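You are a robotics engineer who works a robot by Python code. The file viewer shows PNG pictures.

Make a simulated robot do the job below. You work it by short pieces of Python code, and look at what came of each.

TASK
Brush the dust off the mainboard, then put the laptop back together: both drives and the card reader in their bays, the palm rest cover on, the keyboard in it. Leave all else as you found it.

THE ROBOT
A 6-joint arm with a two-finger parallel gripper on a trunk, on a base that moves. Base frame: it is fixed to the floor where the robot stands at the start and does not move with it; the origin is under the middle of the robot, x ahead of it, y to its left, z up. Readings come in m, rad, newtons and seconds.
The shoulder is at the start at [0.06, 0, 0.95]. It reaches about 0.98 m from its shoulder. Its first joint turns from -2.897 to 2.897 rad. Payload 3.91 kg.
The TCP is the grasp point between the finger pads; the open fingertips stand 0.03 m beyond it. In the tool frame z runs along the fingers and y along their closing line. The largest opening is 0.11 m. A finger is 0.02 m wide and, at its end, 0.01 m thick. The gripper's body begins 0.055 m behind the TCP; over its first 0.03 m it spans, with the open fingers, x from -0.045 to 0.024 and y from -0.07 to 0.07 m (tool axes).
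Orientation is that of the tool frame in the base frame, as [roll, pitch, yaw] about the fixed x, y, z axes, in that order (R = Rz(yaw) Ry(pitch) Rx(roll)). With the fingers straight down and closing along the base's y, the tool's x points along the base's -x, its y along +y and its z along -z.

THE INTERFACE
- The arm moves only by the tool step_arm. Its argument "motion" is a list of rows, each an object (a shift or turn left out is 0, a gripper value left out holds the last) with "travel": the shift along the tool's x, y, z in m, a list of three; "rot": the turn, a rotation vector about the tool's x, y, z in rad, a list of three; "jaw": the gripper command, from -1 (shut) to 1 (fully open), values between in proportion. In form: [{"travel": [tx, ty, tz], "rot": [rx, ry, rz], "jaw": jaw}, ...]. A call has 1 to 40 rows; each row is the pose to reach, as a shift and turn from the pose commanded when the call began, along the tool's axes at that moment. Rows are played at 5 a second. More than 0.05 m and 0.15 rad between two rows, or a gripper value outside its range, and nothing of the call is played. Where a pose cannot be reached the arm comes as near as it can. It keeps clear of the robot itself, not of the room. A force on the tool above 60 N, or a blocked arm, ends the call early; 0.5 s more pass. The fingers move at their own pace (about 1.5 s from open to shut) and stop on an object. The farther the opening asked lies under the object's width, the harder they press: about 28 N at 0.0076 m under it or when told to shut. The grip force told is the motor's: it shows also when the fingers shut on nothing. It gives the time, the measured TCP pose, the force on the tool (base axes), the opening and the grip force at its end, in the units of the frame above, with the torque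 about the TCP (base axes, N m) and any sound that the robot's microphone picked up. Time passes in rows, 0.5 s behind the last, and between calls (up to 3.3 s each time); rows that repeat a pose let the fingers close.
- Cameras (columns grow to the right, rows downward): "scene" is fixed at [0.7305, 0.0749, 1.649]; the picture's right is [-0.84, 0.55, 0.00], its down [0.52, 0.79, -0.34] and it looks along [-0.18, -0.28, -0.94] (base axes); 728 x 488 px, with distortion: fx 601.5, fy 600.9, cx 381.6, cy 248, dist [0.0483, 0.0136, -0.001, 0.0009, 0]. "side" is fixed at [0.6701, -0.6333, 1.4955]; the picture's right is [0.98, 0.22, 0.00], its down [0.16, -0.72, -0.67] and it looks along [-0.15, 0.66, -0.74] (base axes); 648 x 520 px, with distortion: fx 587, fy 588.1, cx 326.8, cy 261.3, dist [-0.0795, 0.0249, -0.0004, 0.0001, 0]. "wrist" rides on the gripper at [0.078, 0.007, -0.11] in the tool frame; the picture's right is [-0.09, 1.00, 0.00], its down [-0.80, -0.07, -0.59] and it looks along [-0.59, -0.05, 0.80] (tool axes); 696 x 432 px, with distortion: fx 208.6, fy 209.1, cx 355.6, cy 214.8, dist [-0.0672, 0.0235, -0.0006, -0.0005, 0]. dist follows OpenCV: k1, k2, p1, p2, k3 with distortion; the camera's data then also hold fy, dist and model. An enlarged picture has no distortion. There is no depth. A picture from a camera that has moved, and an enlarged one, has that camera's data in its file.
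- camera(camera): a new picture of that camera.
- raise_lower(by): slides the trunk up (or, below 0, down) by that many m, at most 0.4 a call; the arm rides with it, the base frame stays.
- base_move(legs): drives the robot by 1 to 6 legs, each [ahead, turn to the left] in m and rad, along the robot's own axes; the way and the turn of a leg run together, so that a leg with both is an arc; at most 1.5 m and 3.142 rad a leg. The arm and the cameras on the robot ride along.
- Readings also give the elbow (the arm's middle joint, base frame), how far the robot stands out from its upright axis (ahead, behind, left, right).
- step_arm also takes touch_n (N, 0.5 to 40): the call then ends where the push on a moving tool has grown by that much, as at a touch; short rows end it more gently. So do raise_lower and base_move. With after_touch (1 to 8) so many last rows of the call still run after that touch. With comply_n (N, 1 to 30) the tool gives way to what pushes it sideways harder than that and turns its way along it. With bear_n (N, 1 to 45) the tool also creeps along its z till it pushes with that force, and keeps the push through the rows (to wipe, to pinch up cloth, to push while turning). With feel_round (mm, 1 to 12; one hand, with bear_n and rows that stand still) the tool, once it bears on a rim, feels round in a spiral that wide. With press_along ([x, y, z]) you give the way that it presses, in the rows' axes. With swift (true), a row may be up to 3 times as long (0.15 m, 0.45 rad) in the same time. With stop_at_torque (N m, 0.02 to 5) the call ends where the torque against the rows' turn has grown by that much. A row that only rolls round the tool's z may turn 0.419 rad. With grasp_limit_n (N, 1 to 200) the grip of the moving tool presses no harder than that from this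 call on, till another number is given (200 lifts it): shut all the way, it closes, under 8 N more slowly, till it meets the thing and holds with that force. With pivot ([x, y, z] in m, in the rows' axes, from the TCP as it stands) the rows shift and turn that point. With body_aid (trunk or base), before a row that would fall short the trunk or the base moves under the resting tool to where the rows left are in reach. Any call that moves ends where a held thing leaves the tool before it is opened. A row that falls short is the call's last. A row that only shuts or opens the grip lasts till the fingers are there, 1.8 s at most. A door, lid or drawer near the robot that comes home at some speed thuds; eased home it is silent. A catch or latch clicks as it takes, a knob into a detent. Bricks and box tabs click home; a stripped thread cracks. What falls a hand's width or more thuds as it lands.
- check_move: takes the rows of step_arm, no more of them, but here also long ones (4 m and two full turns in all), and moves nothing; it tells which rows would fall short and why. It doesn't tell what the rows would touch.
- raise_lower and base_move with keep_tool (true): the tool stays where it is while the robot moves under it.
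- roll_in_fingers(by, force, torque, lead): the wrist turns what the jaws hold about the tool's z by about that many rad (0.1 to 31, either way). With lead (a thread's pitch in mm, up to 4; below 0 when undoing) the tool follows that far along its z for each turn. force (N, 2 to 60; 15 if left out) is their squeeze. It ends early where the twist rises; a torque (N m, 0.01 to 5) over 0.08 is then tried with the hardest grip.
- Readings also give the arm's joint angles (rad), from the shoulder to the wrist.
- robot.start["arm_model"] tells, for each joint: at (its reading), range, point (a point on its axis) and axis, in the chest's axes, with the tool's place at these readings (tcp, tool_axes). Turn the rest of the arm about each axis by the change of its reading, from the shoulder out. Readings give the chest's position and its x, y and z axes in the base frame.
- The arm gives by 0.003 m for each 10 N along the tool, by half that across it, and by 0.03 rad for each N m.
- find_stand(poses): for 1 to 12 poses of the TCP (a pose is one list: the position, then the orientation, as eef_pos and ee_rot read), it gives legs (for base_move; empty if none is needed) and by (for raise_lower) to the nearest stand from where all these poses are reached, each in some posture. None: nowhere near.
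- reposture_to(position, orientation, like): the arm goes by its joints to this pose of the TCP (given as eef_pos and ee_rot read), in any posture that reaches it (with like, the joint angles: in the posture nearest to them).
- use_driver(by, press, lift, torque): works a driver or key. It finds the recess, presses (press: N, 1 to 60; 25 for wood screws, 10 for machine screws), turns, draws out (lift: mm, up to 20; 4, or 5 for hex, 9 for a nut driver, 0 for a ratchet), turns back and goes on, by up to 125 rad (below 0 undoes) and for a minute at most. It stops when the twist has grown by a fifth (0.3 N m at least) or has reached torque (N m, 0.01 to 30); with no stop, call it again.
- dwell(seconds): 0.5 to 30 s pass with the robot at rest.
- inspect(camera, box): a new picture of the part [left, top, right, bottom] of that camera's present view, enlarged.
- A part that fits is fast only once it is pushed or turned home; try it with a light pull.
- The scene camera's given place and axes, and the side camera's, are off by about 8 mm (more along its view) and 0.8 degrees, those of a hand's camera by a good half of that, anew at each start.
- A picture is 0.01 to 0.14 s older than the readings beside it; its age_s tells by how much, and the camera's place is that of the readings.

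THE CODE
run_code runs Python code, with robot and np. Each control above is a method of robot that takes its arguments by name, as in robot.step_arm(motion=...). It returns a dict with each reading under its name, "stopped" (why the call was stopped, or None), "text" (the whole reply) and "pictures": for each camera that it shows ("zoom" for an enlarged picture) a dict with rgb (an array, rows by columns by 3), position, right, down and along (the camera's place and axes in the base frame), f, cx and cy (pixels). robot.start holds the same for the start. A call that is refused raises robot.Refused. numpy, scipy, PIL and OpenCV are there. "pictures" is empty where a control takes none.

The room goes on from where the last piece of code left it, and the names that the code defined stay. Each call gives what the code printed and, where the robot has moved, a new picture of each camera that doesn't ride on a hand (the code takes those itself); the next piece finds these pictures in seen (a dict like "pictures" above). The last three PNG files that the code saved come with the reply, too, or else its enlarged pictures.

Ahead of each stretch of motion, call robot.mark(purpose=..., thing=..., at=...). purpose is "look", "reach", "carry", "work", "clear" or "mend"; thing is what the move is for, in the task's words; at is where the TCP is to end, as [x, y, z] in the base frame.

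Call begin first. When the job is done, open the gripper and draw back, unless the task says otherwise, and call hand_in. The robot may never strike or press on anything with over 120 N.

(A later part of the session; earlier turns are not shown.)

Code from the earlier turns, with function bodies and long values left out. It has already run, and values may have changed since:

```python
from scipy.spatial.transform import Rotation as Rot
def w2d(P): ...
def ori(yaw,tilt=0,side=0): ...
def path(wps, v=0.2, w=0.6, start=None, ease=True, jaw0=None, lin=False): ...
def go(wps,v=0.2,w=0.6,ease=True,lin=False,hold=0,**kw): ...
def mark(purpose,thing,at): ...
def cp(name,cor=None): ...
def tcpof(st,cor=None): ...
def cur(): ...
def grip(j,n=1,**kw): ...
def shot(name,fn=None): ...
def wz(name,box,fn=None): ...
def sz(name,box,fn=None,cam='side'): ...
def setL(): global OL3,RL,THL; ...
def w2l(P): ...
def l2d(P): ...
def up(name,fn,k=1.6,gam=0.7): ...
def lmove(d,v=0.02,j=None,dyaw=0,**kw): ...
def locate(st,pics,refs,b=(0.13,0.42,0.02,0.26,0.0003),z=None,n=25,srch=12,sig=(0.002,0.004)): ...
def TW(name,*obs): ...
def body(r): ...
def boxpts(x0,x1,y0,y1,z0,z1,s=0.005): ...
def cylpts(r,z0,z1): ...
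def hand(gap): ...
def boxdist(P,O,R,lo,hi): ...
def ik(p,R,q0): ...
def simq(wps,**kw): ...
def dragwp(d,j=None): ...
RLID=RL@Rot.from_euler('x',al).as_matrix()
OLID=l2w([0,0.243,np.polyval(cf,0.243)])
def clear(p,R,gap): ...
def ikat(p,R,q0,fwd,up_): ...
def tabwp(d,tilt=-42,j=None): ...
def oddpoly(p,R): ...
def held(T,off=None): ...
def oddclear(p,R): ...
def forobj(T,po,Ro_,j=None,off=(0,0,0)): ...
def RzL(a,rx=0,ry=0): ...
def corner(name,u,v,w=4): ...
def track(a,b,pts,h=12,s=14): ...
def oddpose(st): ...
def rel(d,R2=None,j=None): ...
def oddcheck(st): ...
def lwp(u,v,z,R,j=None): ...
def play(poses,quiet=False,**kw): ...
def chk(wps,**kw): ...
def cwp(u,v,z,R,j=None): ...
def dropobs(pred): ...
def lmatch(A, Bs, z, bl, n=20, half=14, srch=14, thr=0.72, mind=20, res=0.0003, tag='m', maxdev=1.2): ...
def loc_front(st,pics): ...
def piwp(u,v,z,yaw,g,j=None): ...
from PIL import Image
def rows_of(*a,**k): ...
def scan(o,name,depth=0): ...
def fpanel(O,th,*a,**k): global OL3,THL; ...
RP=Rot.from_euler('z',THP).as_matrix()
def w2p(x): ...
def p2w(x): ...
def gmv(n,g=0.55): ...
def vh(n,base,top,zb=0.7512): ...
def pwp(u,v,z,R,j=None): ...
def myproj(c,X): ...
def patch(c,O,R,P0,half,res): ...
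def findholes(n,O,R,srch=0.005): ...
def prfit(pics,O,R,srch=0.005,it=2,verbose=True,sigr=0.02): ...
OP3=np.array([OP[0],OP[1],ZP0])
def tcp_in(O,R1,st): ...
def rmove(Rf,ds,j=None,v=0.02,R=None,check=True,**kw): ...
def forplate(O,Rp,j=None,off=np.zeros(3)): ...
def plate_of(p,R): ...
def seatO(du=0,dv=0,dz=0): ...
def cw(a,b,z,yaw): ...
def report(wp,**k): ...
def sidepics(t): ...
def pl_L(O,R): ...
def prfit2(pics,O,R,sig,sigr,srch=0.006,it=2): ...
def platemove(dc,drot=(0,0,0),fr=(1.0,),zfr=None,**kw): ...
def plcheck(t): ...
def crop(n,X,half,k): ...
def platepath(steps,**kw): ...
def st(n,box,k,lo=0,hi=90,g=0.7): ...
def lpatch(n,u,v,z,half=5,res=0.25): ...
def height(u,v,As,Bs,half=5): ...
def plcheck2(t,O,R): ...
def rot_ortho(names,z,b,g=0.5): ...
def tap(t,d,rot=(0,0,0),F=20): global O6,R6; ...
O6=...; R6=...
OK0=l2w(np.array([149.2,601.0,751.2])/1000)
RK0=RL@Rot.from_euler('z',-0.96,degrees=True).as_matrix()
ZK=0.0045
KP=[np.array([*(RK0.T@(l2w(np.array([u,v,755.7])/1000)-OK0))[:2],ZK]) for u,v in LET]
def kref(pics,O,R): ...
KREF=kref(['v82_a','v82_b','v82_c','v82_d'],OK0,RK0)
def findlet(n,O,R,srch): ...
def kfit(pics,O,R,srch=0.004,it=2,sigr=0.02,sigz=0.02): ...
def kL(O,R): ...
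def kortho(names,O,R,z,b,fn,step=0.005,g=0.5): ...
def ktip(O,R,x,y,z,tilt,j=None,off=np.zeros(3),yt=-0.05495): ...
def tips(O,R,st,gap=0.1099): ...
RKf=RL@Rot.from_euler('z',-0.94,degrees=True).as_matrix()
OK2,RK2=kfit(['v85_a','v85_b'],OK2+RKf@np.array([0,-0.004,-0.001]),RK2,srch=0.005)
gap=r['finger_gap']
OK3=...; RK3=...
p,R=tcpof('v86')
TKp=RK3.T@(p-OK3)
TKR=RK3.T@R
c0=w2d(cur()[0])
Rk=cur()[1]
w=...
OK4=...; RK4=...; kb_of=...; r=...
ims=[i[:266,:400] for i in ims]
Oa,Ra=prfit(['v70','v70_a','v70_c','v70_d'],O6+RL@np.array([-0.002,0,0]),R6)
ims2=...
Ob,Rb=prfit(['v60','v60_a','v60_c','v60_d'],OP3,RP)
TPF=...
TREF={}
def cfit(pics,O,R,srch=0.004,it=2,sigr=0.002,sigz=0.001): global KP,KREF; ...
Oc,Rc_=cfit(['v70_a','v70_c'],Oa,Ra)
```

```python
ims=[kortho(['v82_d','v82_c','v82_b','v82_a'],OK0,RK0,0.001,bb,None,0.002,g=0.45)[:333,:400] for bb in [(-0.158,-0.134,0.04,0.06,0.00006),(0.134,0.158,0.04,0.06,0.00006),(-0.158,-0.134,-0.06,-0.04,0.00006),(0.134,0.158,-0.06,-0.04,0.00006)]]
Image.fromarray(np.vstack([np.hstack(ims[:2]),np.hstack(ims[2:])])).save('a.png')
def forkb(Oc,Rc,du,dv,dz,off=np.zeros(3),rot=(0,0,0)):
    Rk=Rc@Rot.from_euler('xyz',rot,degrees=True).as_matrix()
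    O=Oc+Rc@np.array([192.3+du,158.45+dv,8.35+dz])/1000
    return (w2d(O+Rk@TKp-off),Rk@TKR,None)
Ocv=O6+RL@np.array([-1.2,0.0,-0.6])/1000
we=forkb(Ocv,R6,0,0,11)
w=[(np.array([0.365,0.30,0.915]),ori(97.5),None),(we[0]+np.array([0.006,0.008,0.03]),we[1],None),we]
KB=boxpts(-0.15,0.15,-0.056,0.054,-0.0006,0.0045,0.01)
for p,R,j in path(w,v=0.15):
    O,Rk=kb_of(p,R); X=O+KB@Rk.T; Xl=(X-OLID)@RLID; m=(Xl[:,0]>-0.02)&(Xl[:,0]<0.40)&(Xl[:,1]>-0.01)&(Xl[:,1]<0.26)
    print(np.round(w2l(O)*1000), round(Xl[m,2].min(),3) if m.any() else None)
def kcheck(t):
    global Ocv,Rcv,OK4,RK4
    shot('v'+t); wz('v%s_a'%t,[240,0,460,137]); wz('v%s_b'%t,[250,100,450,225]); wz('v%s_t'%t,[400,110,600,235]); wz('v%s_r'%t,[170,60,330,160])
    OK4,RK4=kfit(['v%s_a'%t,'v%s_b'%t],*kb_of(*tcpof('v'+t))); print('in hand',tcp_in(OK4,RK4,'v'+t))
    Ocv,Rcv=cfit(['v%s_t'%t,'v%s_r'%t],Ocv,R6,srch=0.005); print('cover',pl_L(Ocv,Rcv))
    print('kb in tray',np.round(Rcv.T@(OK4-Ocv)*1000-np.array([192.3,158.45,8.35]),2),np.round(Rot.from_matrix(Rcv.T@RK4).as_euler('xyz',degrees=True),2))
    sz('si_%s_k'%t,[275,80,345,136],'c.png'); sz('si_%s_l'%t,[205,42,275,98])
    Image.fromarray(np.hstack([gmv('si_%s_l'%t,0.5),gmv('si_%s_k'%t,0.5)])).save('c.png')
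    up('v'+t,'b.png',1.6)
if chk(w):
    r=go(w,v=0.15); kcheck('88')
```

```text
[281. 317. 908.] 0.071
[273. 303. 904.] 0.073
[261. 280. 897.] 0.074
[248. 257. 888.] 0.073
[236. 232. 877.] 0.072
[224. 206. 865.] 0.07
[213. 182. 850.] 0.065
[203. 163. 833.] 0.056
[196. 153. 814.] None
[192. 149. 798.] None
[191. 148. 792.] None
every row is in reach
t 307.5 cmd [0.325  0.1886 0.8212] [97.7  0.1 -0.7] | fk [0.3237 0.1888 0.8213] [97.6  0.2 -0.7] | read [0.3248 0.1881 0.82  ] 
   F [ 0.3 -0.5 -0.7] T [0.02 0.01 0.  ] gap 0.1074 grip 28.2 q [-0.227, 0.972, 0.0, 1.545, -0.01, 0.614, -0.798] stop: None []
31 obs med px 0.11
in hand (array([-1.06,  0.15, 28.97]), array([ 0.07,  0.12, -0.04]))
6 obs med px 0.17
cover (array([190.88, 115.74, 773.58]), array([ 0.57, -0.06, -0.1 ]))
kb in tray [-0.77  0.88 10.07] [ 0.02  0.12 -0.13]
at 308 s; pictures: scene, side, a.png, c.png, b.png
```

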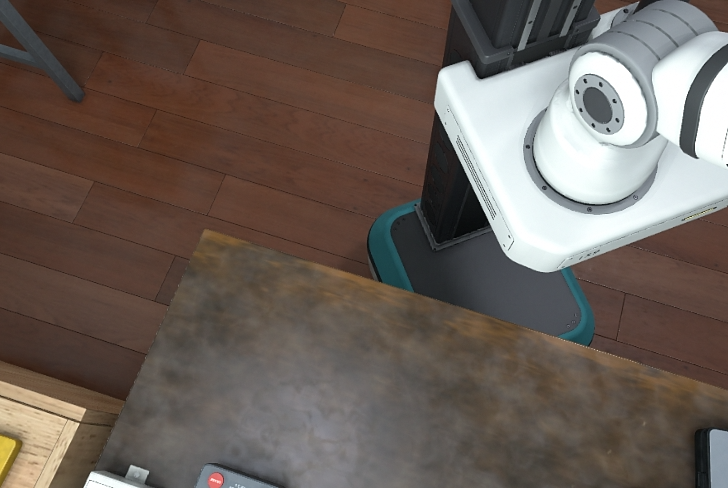

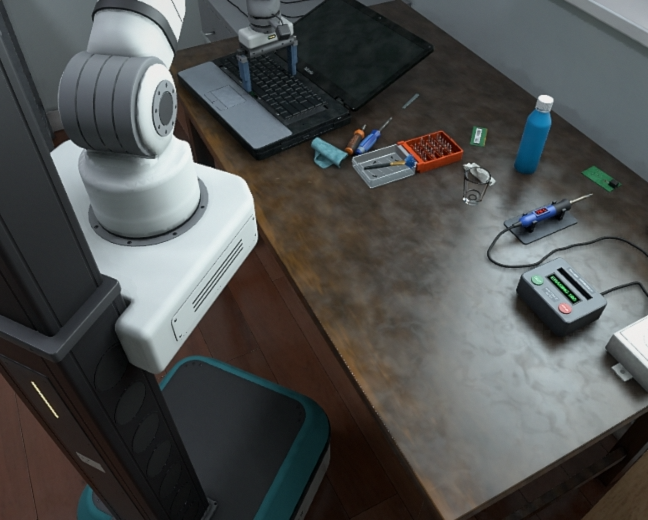

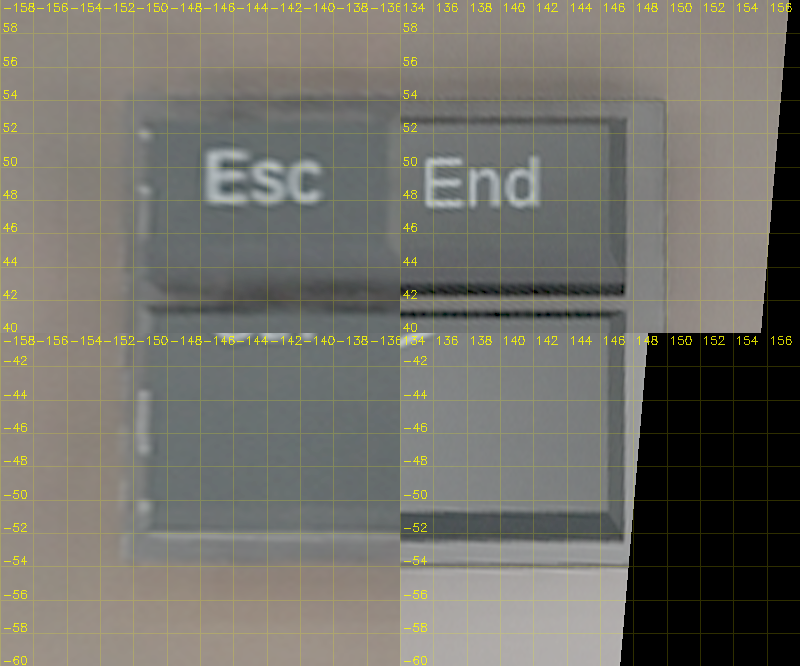

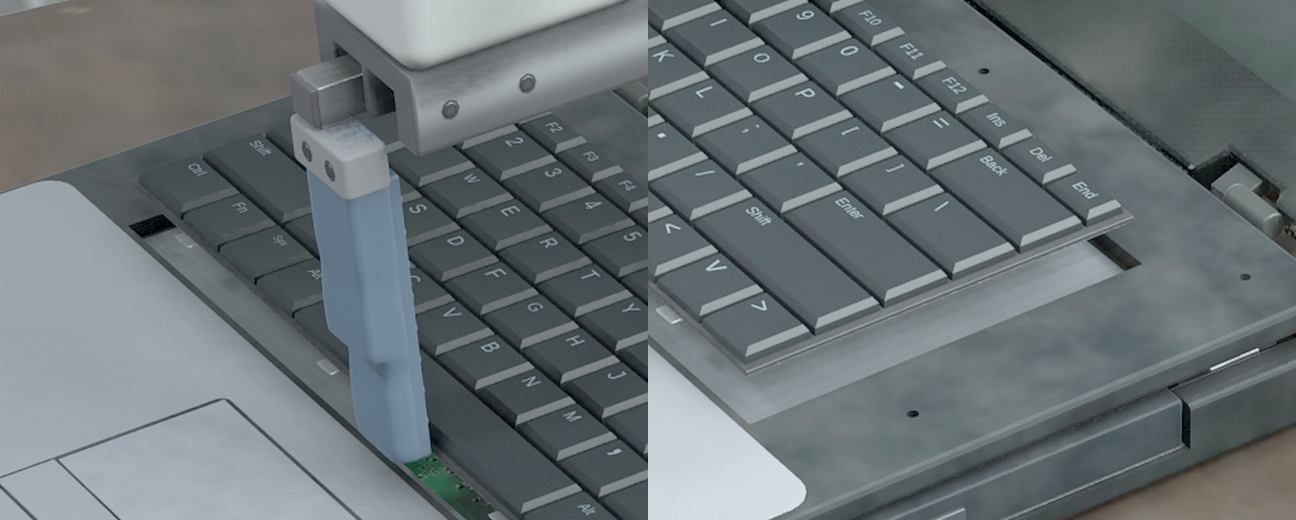

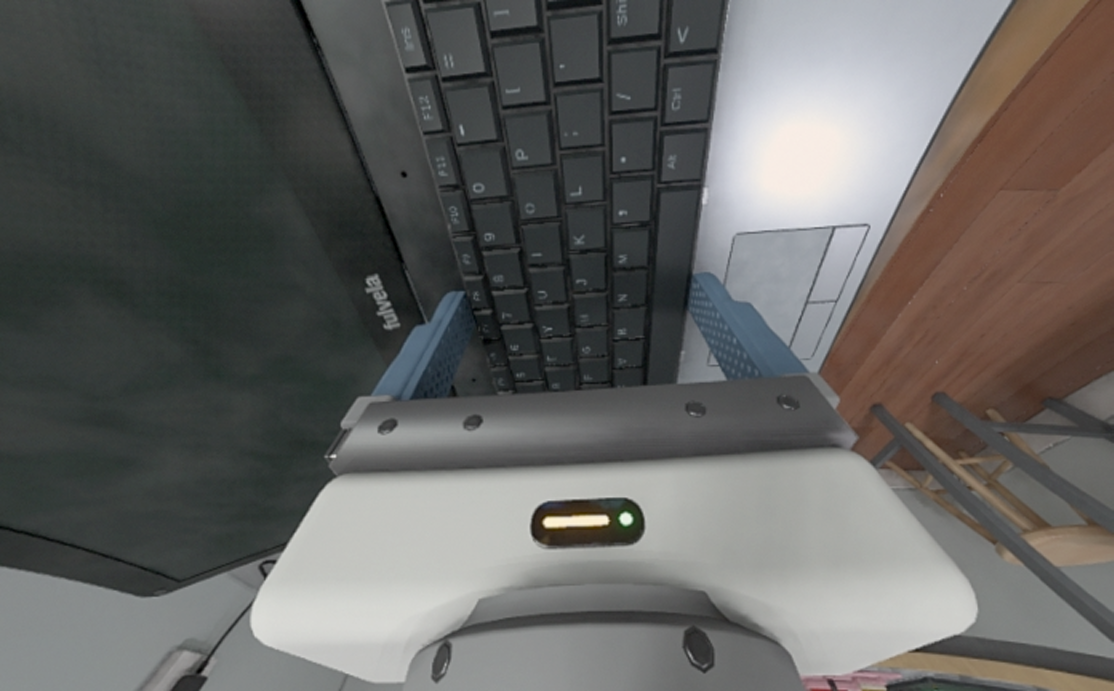

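```python
KP0=[p.copy() for p in KP]
def setk(s):
    global KP
    KP=[np.array([(p[0]+0.0011)*s,(p[1]-0.00005)*s,ZK]) for p in KP0]
sz('si_88_m',[240,58,310,114])
for s in (1.0,0.997,0.994):
    setk(s)
    Ok,Rk=kfit(['v88_a','v88_b'],OK4+RK4@np.array([-0.0011,0,0]),RK4)
    print(s,'wrist',np.round(Rcv.T@(Ok-Ocv)*1000-np.array([192.3,158.45,8.35-0.55]),2),tips(Ok,Rk,'v88',0.1074))
    O_,R_2=O6+R6@(Rcv.T@(Ok-Ocv)),R6@Rcv.T@Rk
    for sg in (0.0002,0.02):
        Os_,Rs_=kfit(['si_88_k','si_88_l','si_88_m'],O_,R_2,sigr=0.003,sigz=sg)
        print('   side',np.round(R6.T@(Os_-O6)*1000-np.array([192.3,158.45,7.8]),2),np.round(Rot.from_matrix(R6.T@Rs_).as_euler('xyz',degrees=True),2))
```

```text
31 obs med px 0.11
1.0 wrist [-1.87  0.93 10.62] [array([ 0.02, 53.84, -0.46]), array([ -0.05, -53.56,  -0.6 ])]
74 obs med px 0.11
   side [-3.75  2.01  9.25] [ 0.08  0.06 -0.09]
74 obs med px 0.1
   side [-4.2   2.26  8.94] [ 0.08  0.08 -0.09]
31 obs med px 0.11
0.997 wrist [-1.63  0.92 11.04] [array([-0.22, 53.85, -0.88]), array([ -0.3 , -53.55,  -1.03])]
75 obs med px 0.1
   side [-0.99  0.51 11.1 ] [ 0.08  0.08 -0.09]
75 obs med px 0.1
   side [-1.02  0.53 11.08] [ 0.08  0.08 -0.09]
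31 obs med px 0.11
0.994 wrist [-1.38  0.92 11.47] [array([-0.47, 53.86, -1.3 ]), array([ -0.54, -53.54,  -1.46])]
75 obs med px 0.09
   side [ 1.93 -1.08 13.06] [ 0.08  0.08 -0.08]
75 obs med px 0.1
   side [ 2.14 -1.2  13.2 ] [ 0.08  0.08 -0.09]
at 308 s; pictures: 801_zoom.png
```

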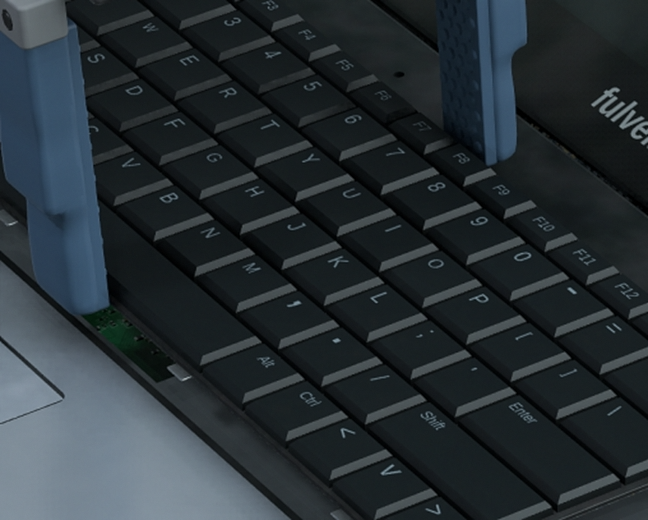

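```python
setk(0.997)
OK4,RK4=kfit(['v88_a','v88_b'],OK4+RK4@np.array([-0.0011,0,0]),RK4); p,R=tcpof('v88'); TKp=RK4.T@(p-OK4); TKR=RK4.T@R
def kbpath(steps,**kw):
    p,R=cur(); O,Rk=kb_of(p,R); w=[]
    for d,rot in steps:
        dR=R6@Rot.from_euler('xyz',np.array(rot,float),degrees=True).as_matrix()@R6.T
        w.append((w2d(O+R6@np.array(d,float)/1000+dR@(p-O)),dR@R,None))
    if not chk(w): return None
    return go(w,**kw)
def kcheck(t):
    global Ocv,Rcv,OK4,RK4
    shot('v'+t); wz('v%s_a'%t,[240,0,460,137]); wz('v%s_b'%t,[250,100,450,225]); wz('v%s_t'%t,[400,110,600,235]); wz('v%s_r'%t,[170,60,330,160])
    OK4,RK4=kfit(['v%s_a'%t,'v%s_b'%t],*kb_of(*tcpof('v'+t))); print('in hand',tcp_in(OK4,RK4,'v'+t))
    Ocv,Rcv=cfit(['v%s_t'%t,'v%s_r'%t],Ocv,R6,srch=0.005)
    T0=np.array([192.3,158.55,7.8+0.95])
    print('wrist: kb in tray',np.round(Rcv.T@(OK4-Ocv)*1000-T0,2),np.round(Rot.from_matrix(Rcv.T@RK4).as_euler('xyz',degrees=True),2))
    sz('si_%s_k'%t,[275,80,345,136]); sz('si_%s_l'%t,[205,42,275,98]); sz('si_%s_m'%t,[240,58,310,114])
    Os_,Rs_=kfit(['si_%s_k'%t,'si_%s_l'%t,'si_%s_m'%t],O6+R6@(Rcv.T@(OK4-Ocv)),R6@Rcv.T@RK4,sigr=0.01,sigz=0.0002)
    print('side:  kb in tray',np.round(R6.T@(Os_-O6)*1000-T0,2),np.round(Rot.from_matrix(R6.T@Rs_).as_euler('xyz',degrees=True),2))
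    Image.fromarray(np.hstack([gmv('si_%s_l'%t,0.5),gmv('si_%s_k'%t,0.5)])).save('c.png')
    Image.fromarray(np.hstack([gmv('v%s_a'%t,0.5),gmv('v%s_b'%t,0.5)])).save('b.png')
    return Os_,Rs_
r=kbpath([((1.3,-0.7,-4),(-0.05,-0.1,0.1)),((1.3,-0.7,-9.0),(-0.05,-0.1,0.1))],v=0.012,touch_n=3,lin=True)
Oks,Rks=kcheck('89')
```

```text
31 obs med px 0.11
every row is in reach
t 309.1 cmd [0.3263 0.1881 0.8122] [97.8 -0.  -0.6] | fk [0.3256 0.1873 0.8133] [97.7  0.1 -0.7] | read [0.3255 0.1877 0.8125] 
   F [-0.3  0.5  0. ] T [-0.03 -0.03  0.03] gap 0.1074 grip 27.6 q [-0.227, 0.983, 0.0, 1.55, -0.012, 0.599, -0.798] stop: None []
31 obs med px 0.11
in hand (array([-0.2 ,  0.11, 28.55]), array([ 0.08,  0.12, -0.04]))
4 obs med px 0.12
wrist: kb in tray [-0.19 -0.4   2.56] [-0.08  0.16 -0.1 ]
75 obs med px 0.1
side:  kb in tray [ 0.43 -0.83  2.95] [ 0.11  0.11 -0.09]
at 309 s; pictures: scene, side, c.png, b.png
```

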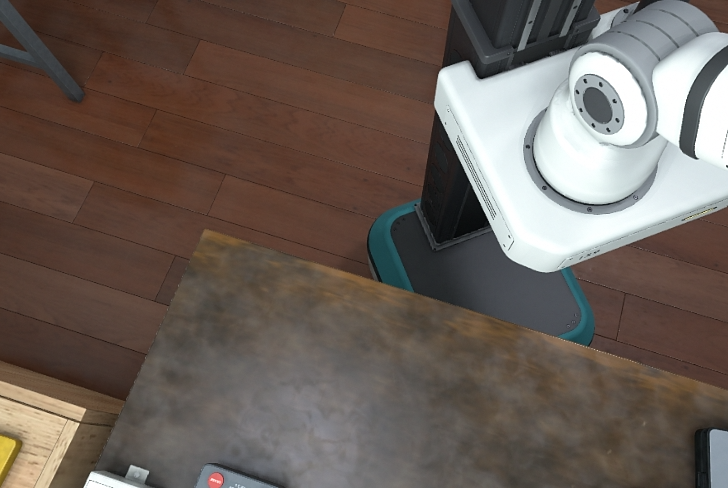

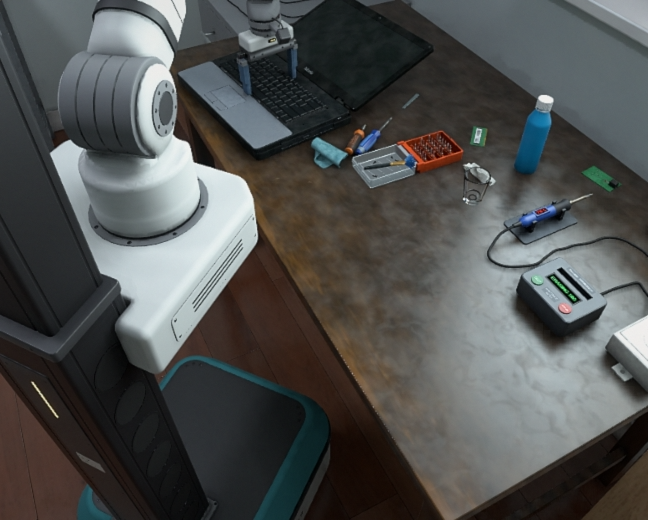

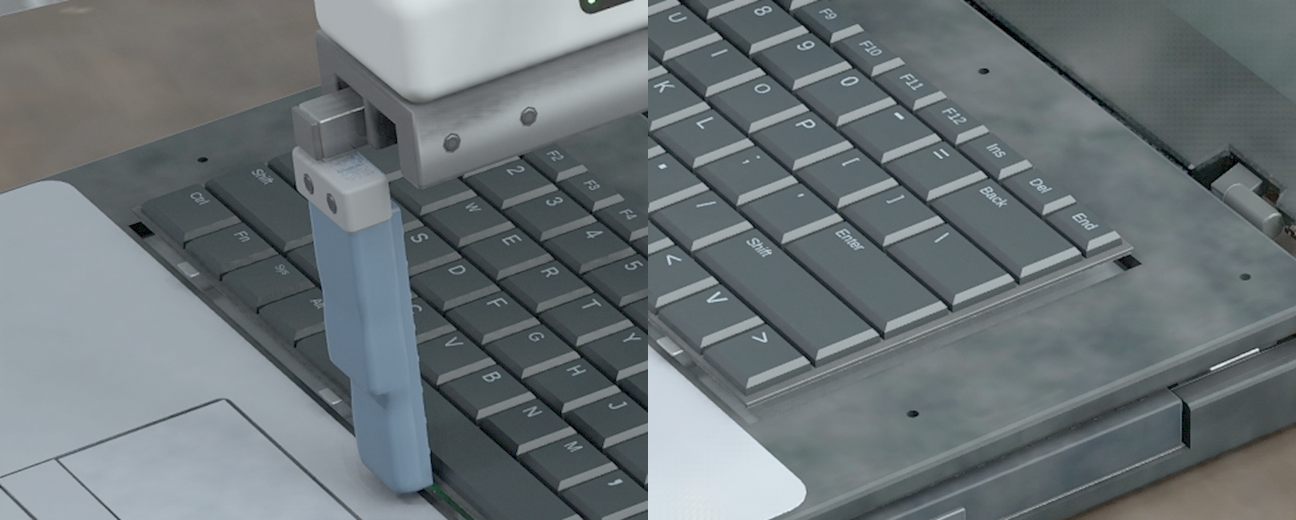

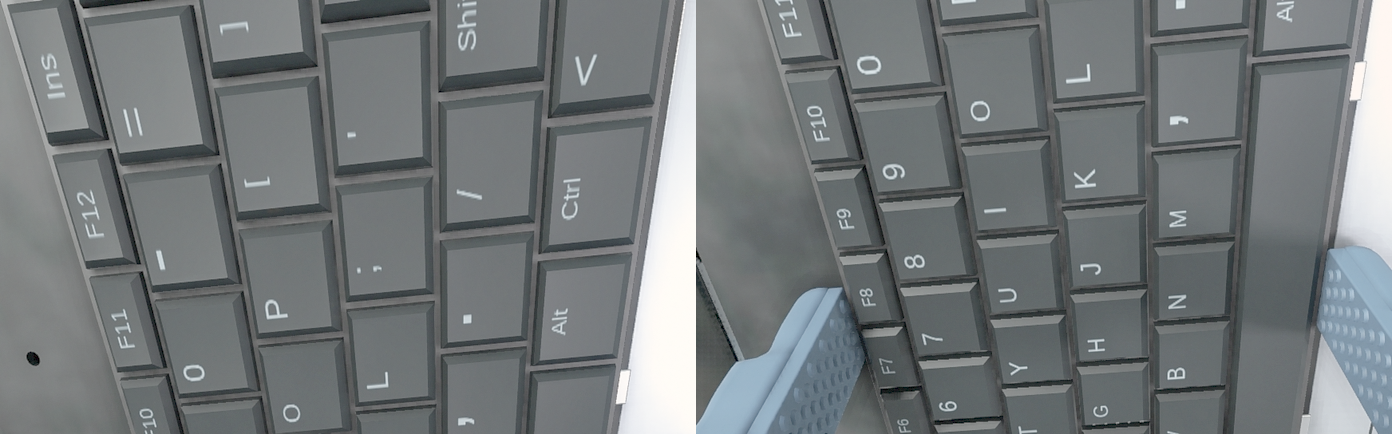

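```python
import inspect as _i
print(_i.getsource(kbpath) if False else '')
r=kbpath([((0,0.6,-2.2),(0,-0.1,0.1))],v=0.008,touch_n=3,lin=True)
kcheck('90')
```

```text
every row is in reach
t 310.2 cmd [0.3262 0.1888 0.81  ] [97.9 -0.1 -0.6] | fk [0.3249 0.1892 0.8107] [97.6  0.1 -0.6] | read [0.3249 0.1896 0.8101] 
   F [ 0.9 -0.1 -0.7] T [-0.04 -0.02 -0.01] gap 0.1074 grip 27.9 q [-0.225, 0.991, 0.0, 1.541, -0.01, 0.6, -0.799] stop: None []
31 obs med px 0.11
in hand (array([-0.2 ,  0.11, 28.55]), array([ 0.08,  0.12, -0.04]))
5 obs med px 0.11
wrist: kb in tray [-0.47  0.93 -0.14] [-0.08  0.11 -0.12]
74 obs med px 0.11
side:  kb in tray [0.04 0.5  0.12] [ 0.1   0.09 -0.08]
at 310 s; pictures: scene, side, c.png, b.png
```

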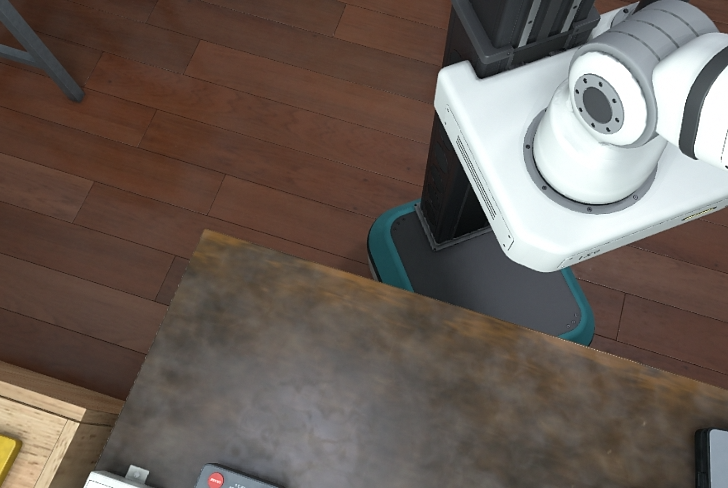

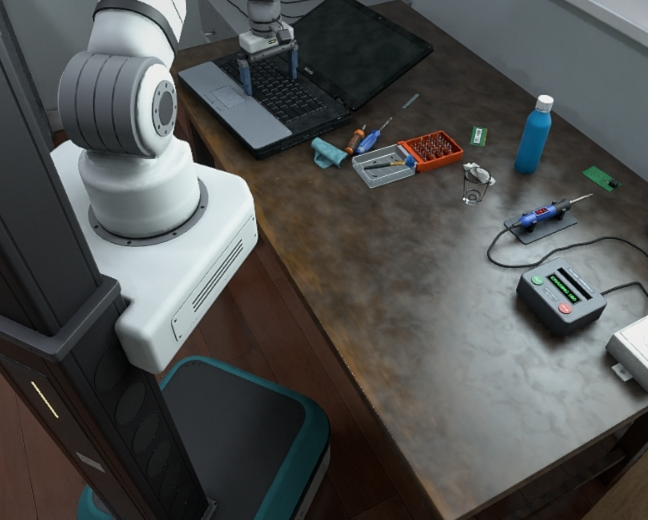

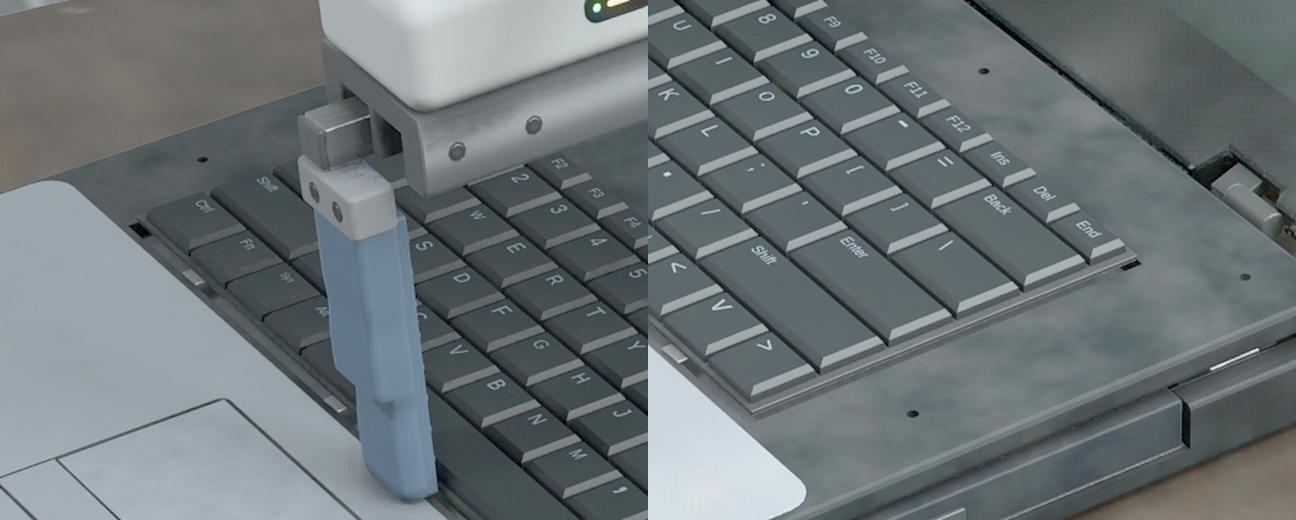

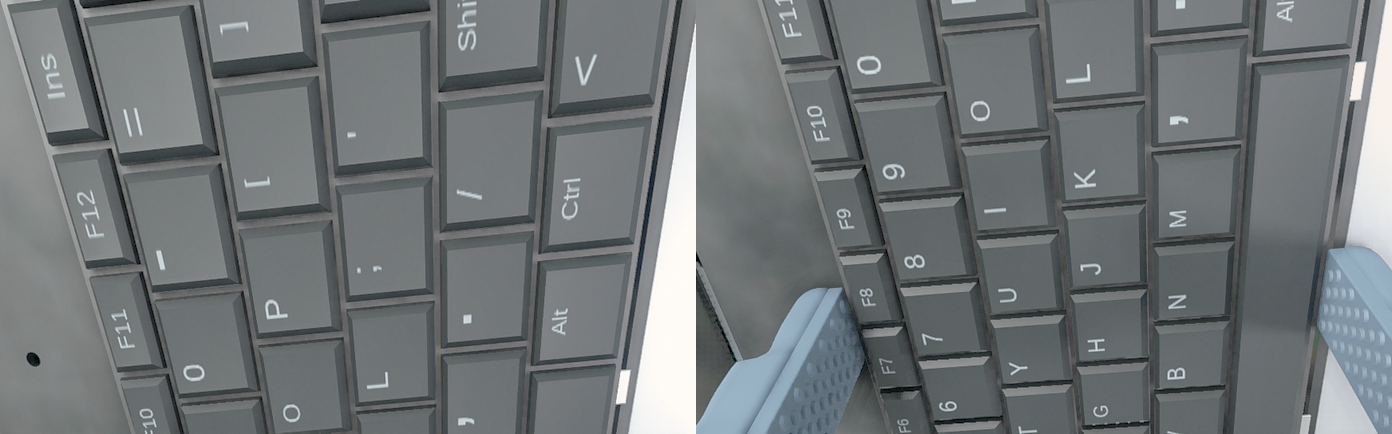

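```python
mark('clear','keyboard',(0.3262,0.1888,0.81))
r=grip(1)
kcheck('91')
```

```text
t 310.8 cmd [0.3262 0.1888 0.81  ] [97.9 -0.1 -0.6] | fk [0.3254 0.1887 0.811 ] [98.1  0.1 -0.6] | read [0.3241 0.189  0.8114] 
   F [ 0.4 -0.3  0.3] T [ 0.   -0.01  0.03] gap 0.1099 grip 0.1 q [-0.225, 0.99, 0.0, 1.543, -0.01, 0.6, -0.808] stop: None ['mean force: [0.34, 0.07, -0.7]']
29 obs med px 0.08
in hand (array([-0.34, -0.94, 31.76]), array([2.25, 0.24, 0.15]))
4 obs med px 0.12
wrist: kb in tray [-0.32  0.04 -2.67] [-2.3   0.    0.21]
77 obs med px 0.1
side:  kb in tray [ 0.17 -0.42 -2.44] [-2.27  0.01  0.25]
at 311 s; pictures: scene, side, c.png, b.png
```

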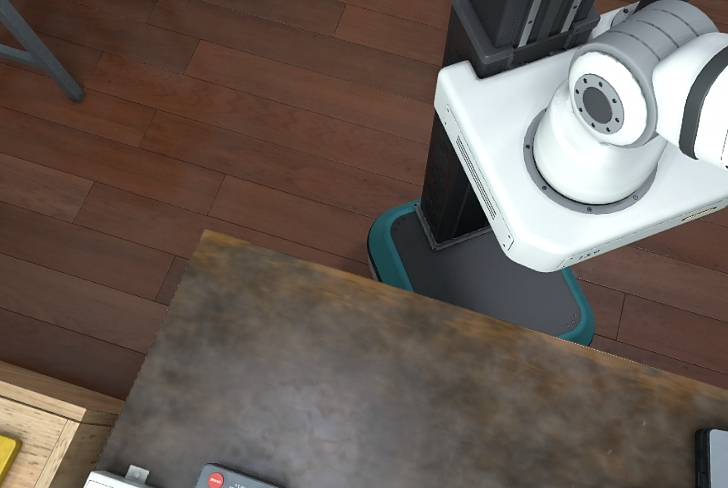

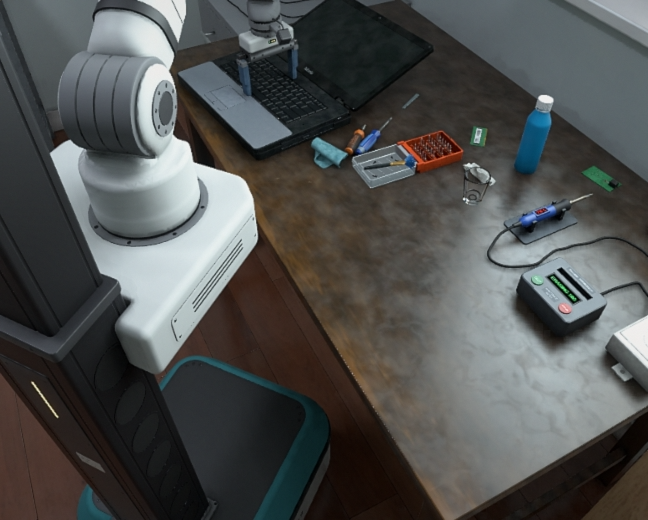

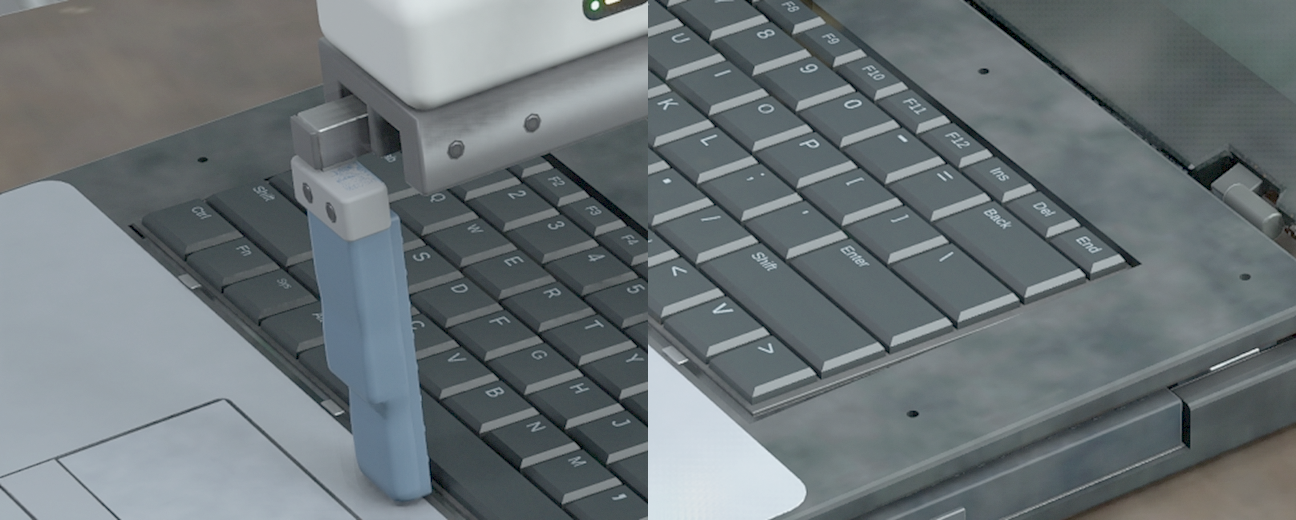

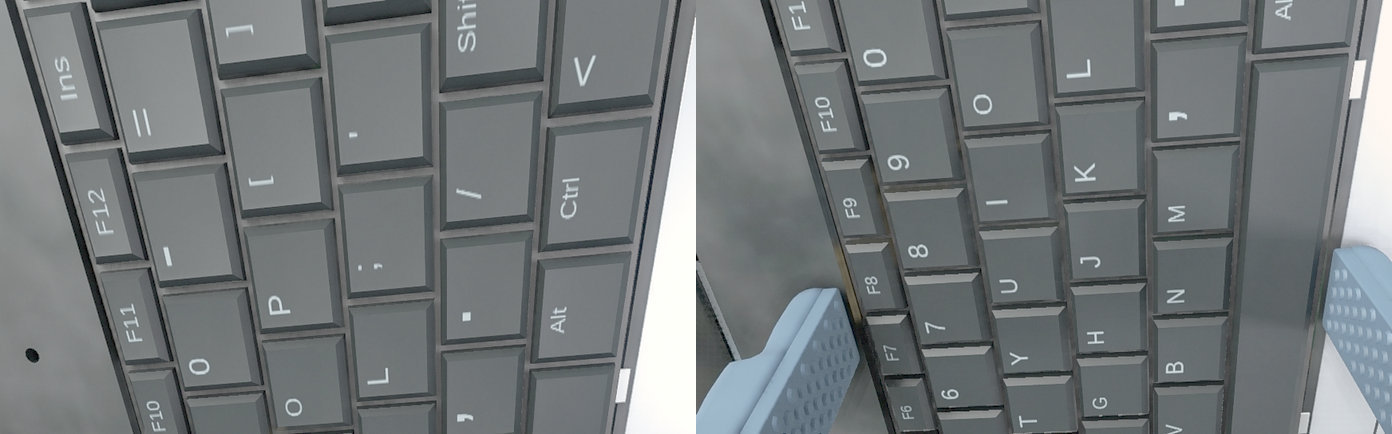

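```python
shot('v92')
import inspect as _i
p=robot.camera(camera='wrist')['pictures']['wrist']
from PIL import Image
Image.fromarray(p['rgb']).resize((1392,864),Image.LANCZOS).save('w.png')
```

```text
at 311 s; pictures: w.png
```

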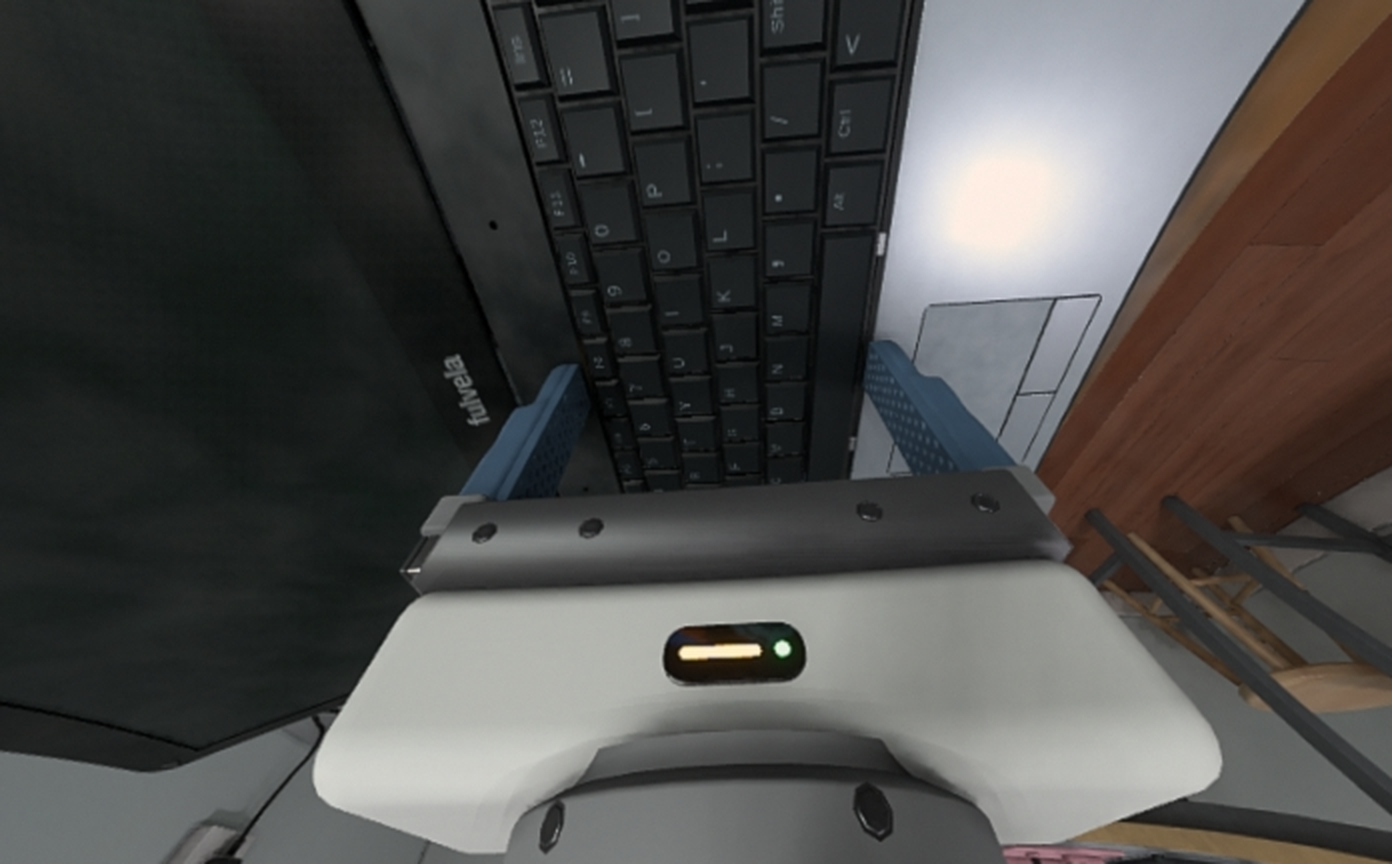

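```python
import cv2
def zz(cam,box):
    r=robot.inspect(camera=cam,box=box)
    return r['pictures']['zoom']
def gam(a,g=0.6): return (255*(a/255.)**g).astype(np.uint8)
a=zz('wrist',[415,100,465,145]); b=zz('wrist',[405,160,455,235]); c=zz('wrist',[265,130,320,205])
print(a['rgb'].shape,b['rgb'].shape,c['rgb'].shape)
def rs(x,h=600): 
    return cv2.resize(x,(int(x.shape[1]*h/x.shape[0]),h),interpolation=cv2.INTER_CUBIC)
Image.fromarray(np.hstack([rs(gam(a['rgb'])),rs(gam(b['rgb'])),rs(gam(c['rgb']))])).save('a.png')
d=zz('side',[214,58,254,98]); e=zz('side',[268,108,308,140])
Image.fromarray(np.hstack([rs(gam(d['rgb'])),rs(gam(e['rgb']))])).save('b.png')
```

```text
(434, 696, 3) (434, 696, 3) (434, 696, 3)
at 311 s; pictures: b.png
```

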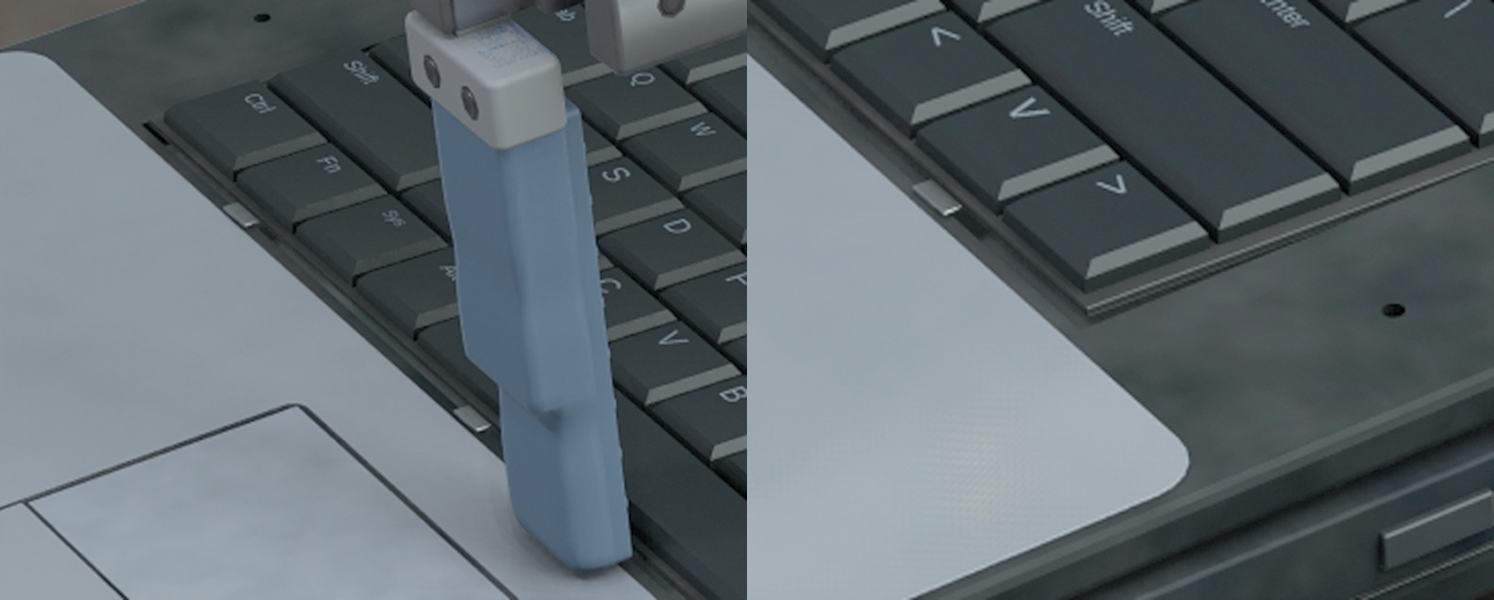

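```python
Image.fromarray(gam(a['rgb'])).save('a.png')
Image.fromarray(gam(b['rgb'])).save('b.png')
Image.fromarray(gam(c['rgb'])).save('c.png')
```

```text
at 311 s; pictures: a.png, b.png, c.png
```

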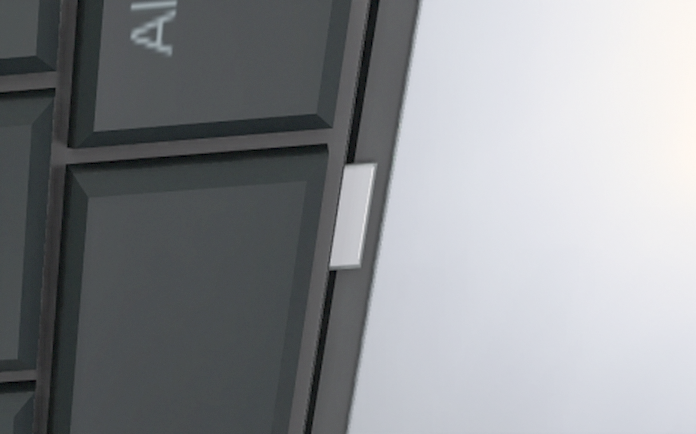

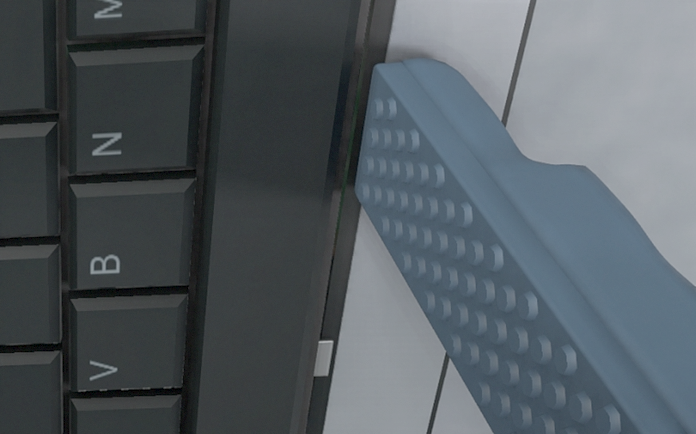

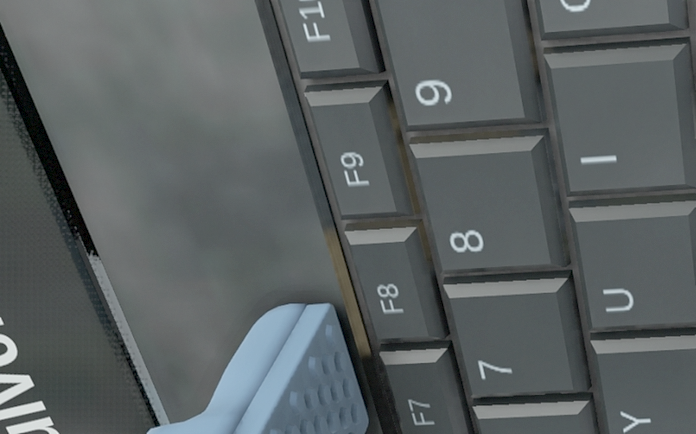

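```python
mark('work','keyboard',(0.326,0.191,0.81))
r=kbpath([((0,2.2,0),(0,0,0))],v=0.004,touch_n=3,lin=True)
kcheck('93')
```

```text
every row is in reach
t 312.2 cmd [0.3259 0.1909 0.81  ] [97.9 -0.1 -0.6] | fk [0.3264 0.1902 0.8105] [98.1 -0.  -0.4] | read [0.3253 0.1911 0.8103] 
   F [ 0.5 -1.4 -0.5] T [-0.02  0.01  0.01] gap 0.1099 grip 0.0 q [-0.222, 0.993, 0.0, 1.538, -0.009, 0.606, -0.812] stop: None []
29 obs med px 0.08
in hand (array([ 0.21,  0.02, 31.33]), array([2.11, 0.21, 0.31]))
4 obs med px 0.12
wrist: kb in tray [-0.26  1.03 -2.77] [-2.32 -0.02  0.02]
75 obs med px 0.11
side:  kb in tray [ 0.23  0.56 -2.47] [-2.25 -0.    0.06]
at 312 s; pictures: scene, side, c.png, b.png
```

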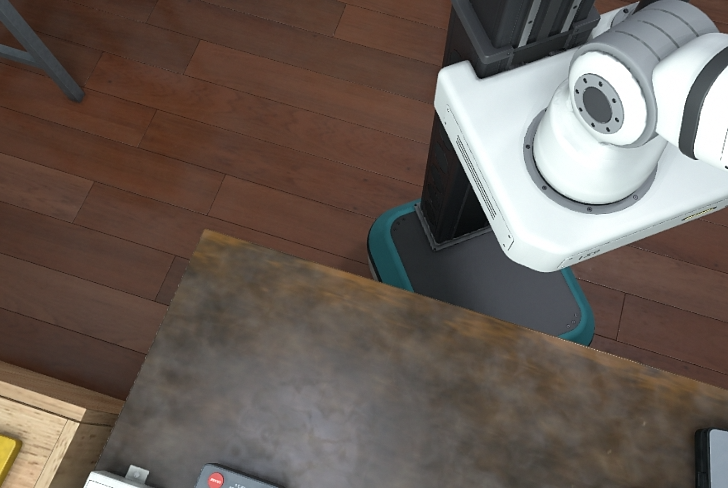

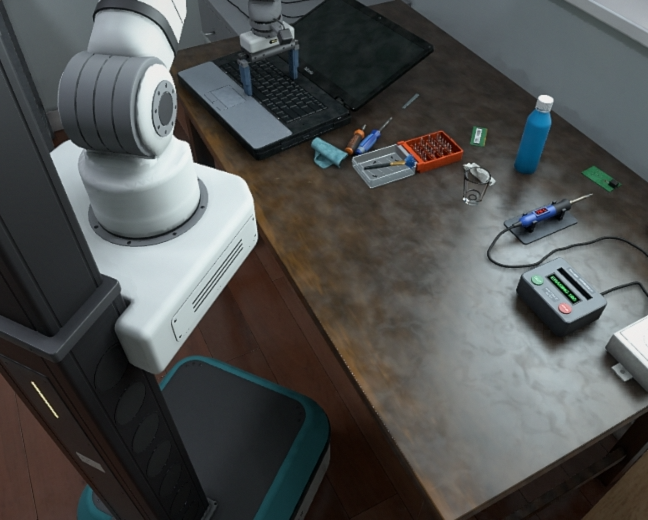

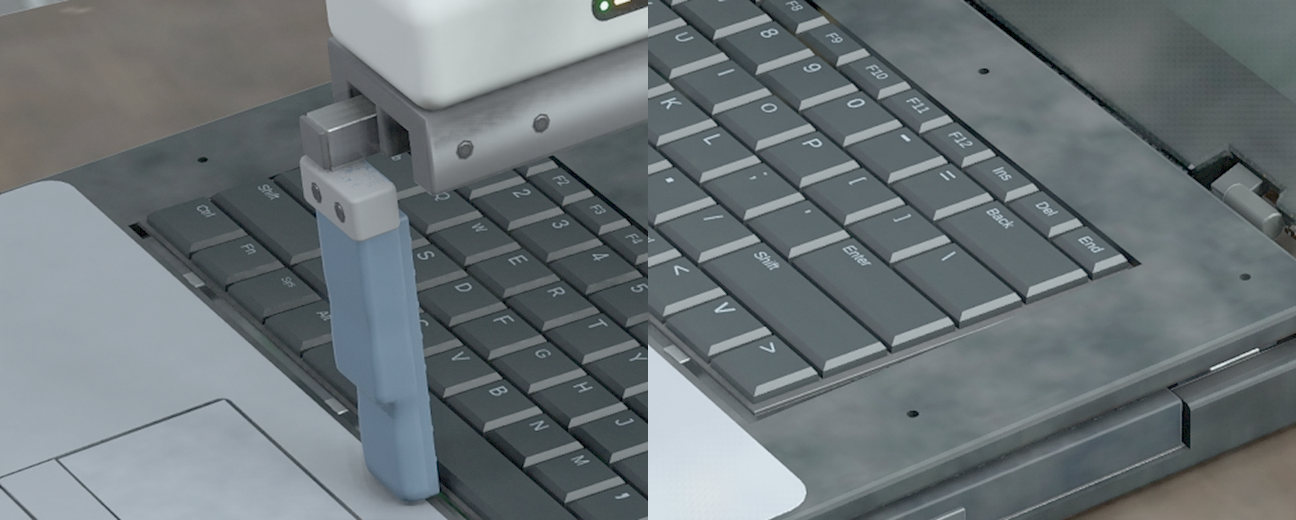

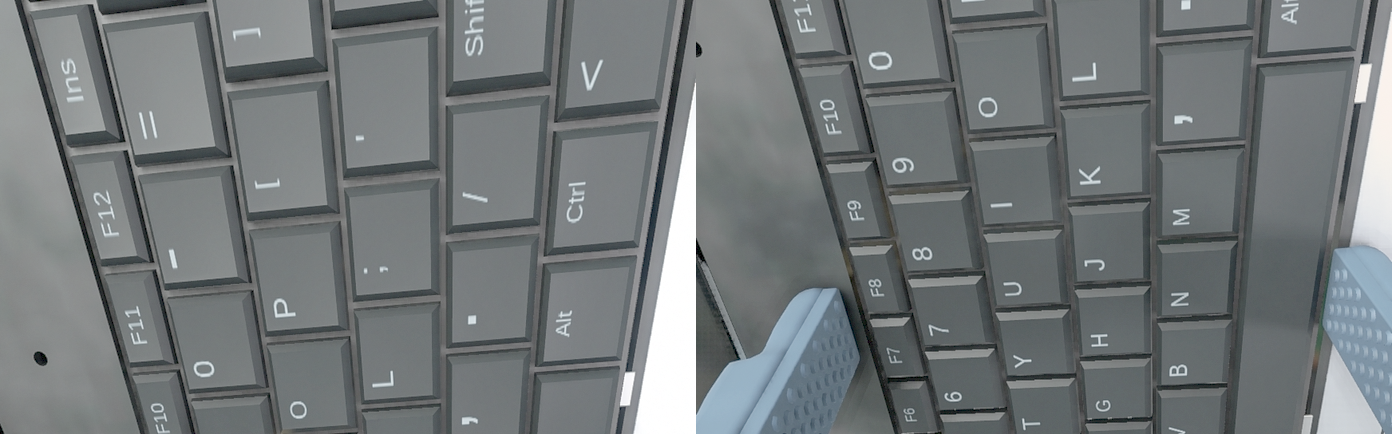

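```python
a2=zz('wrist',[415,100,465,145]); b2=zz('wrist',[405,160,455,235]); c2=zz('wrist',[265,130,320,205])
Image.fromarray(gam(a2['rgb'])).save('a.png')
Image.fromarray(gam(b2['rgb'])).save('b.png')
Image.fromarray(gam(c2['rgb'])).save('c.png')
```

```text
at 312 s; pictures: a.png, b.png, c.png
```

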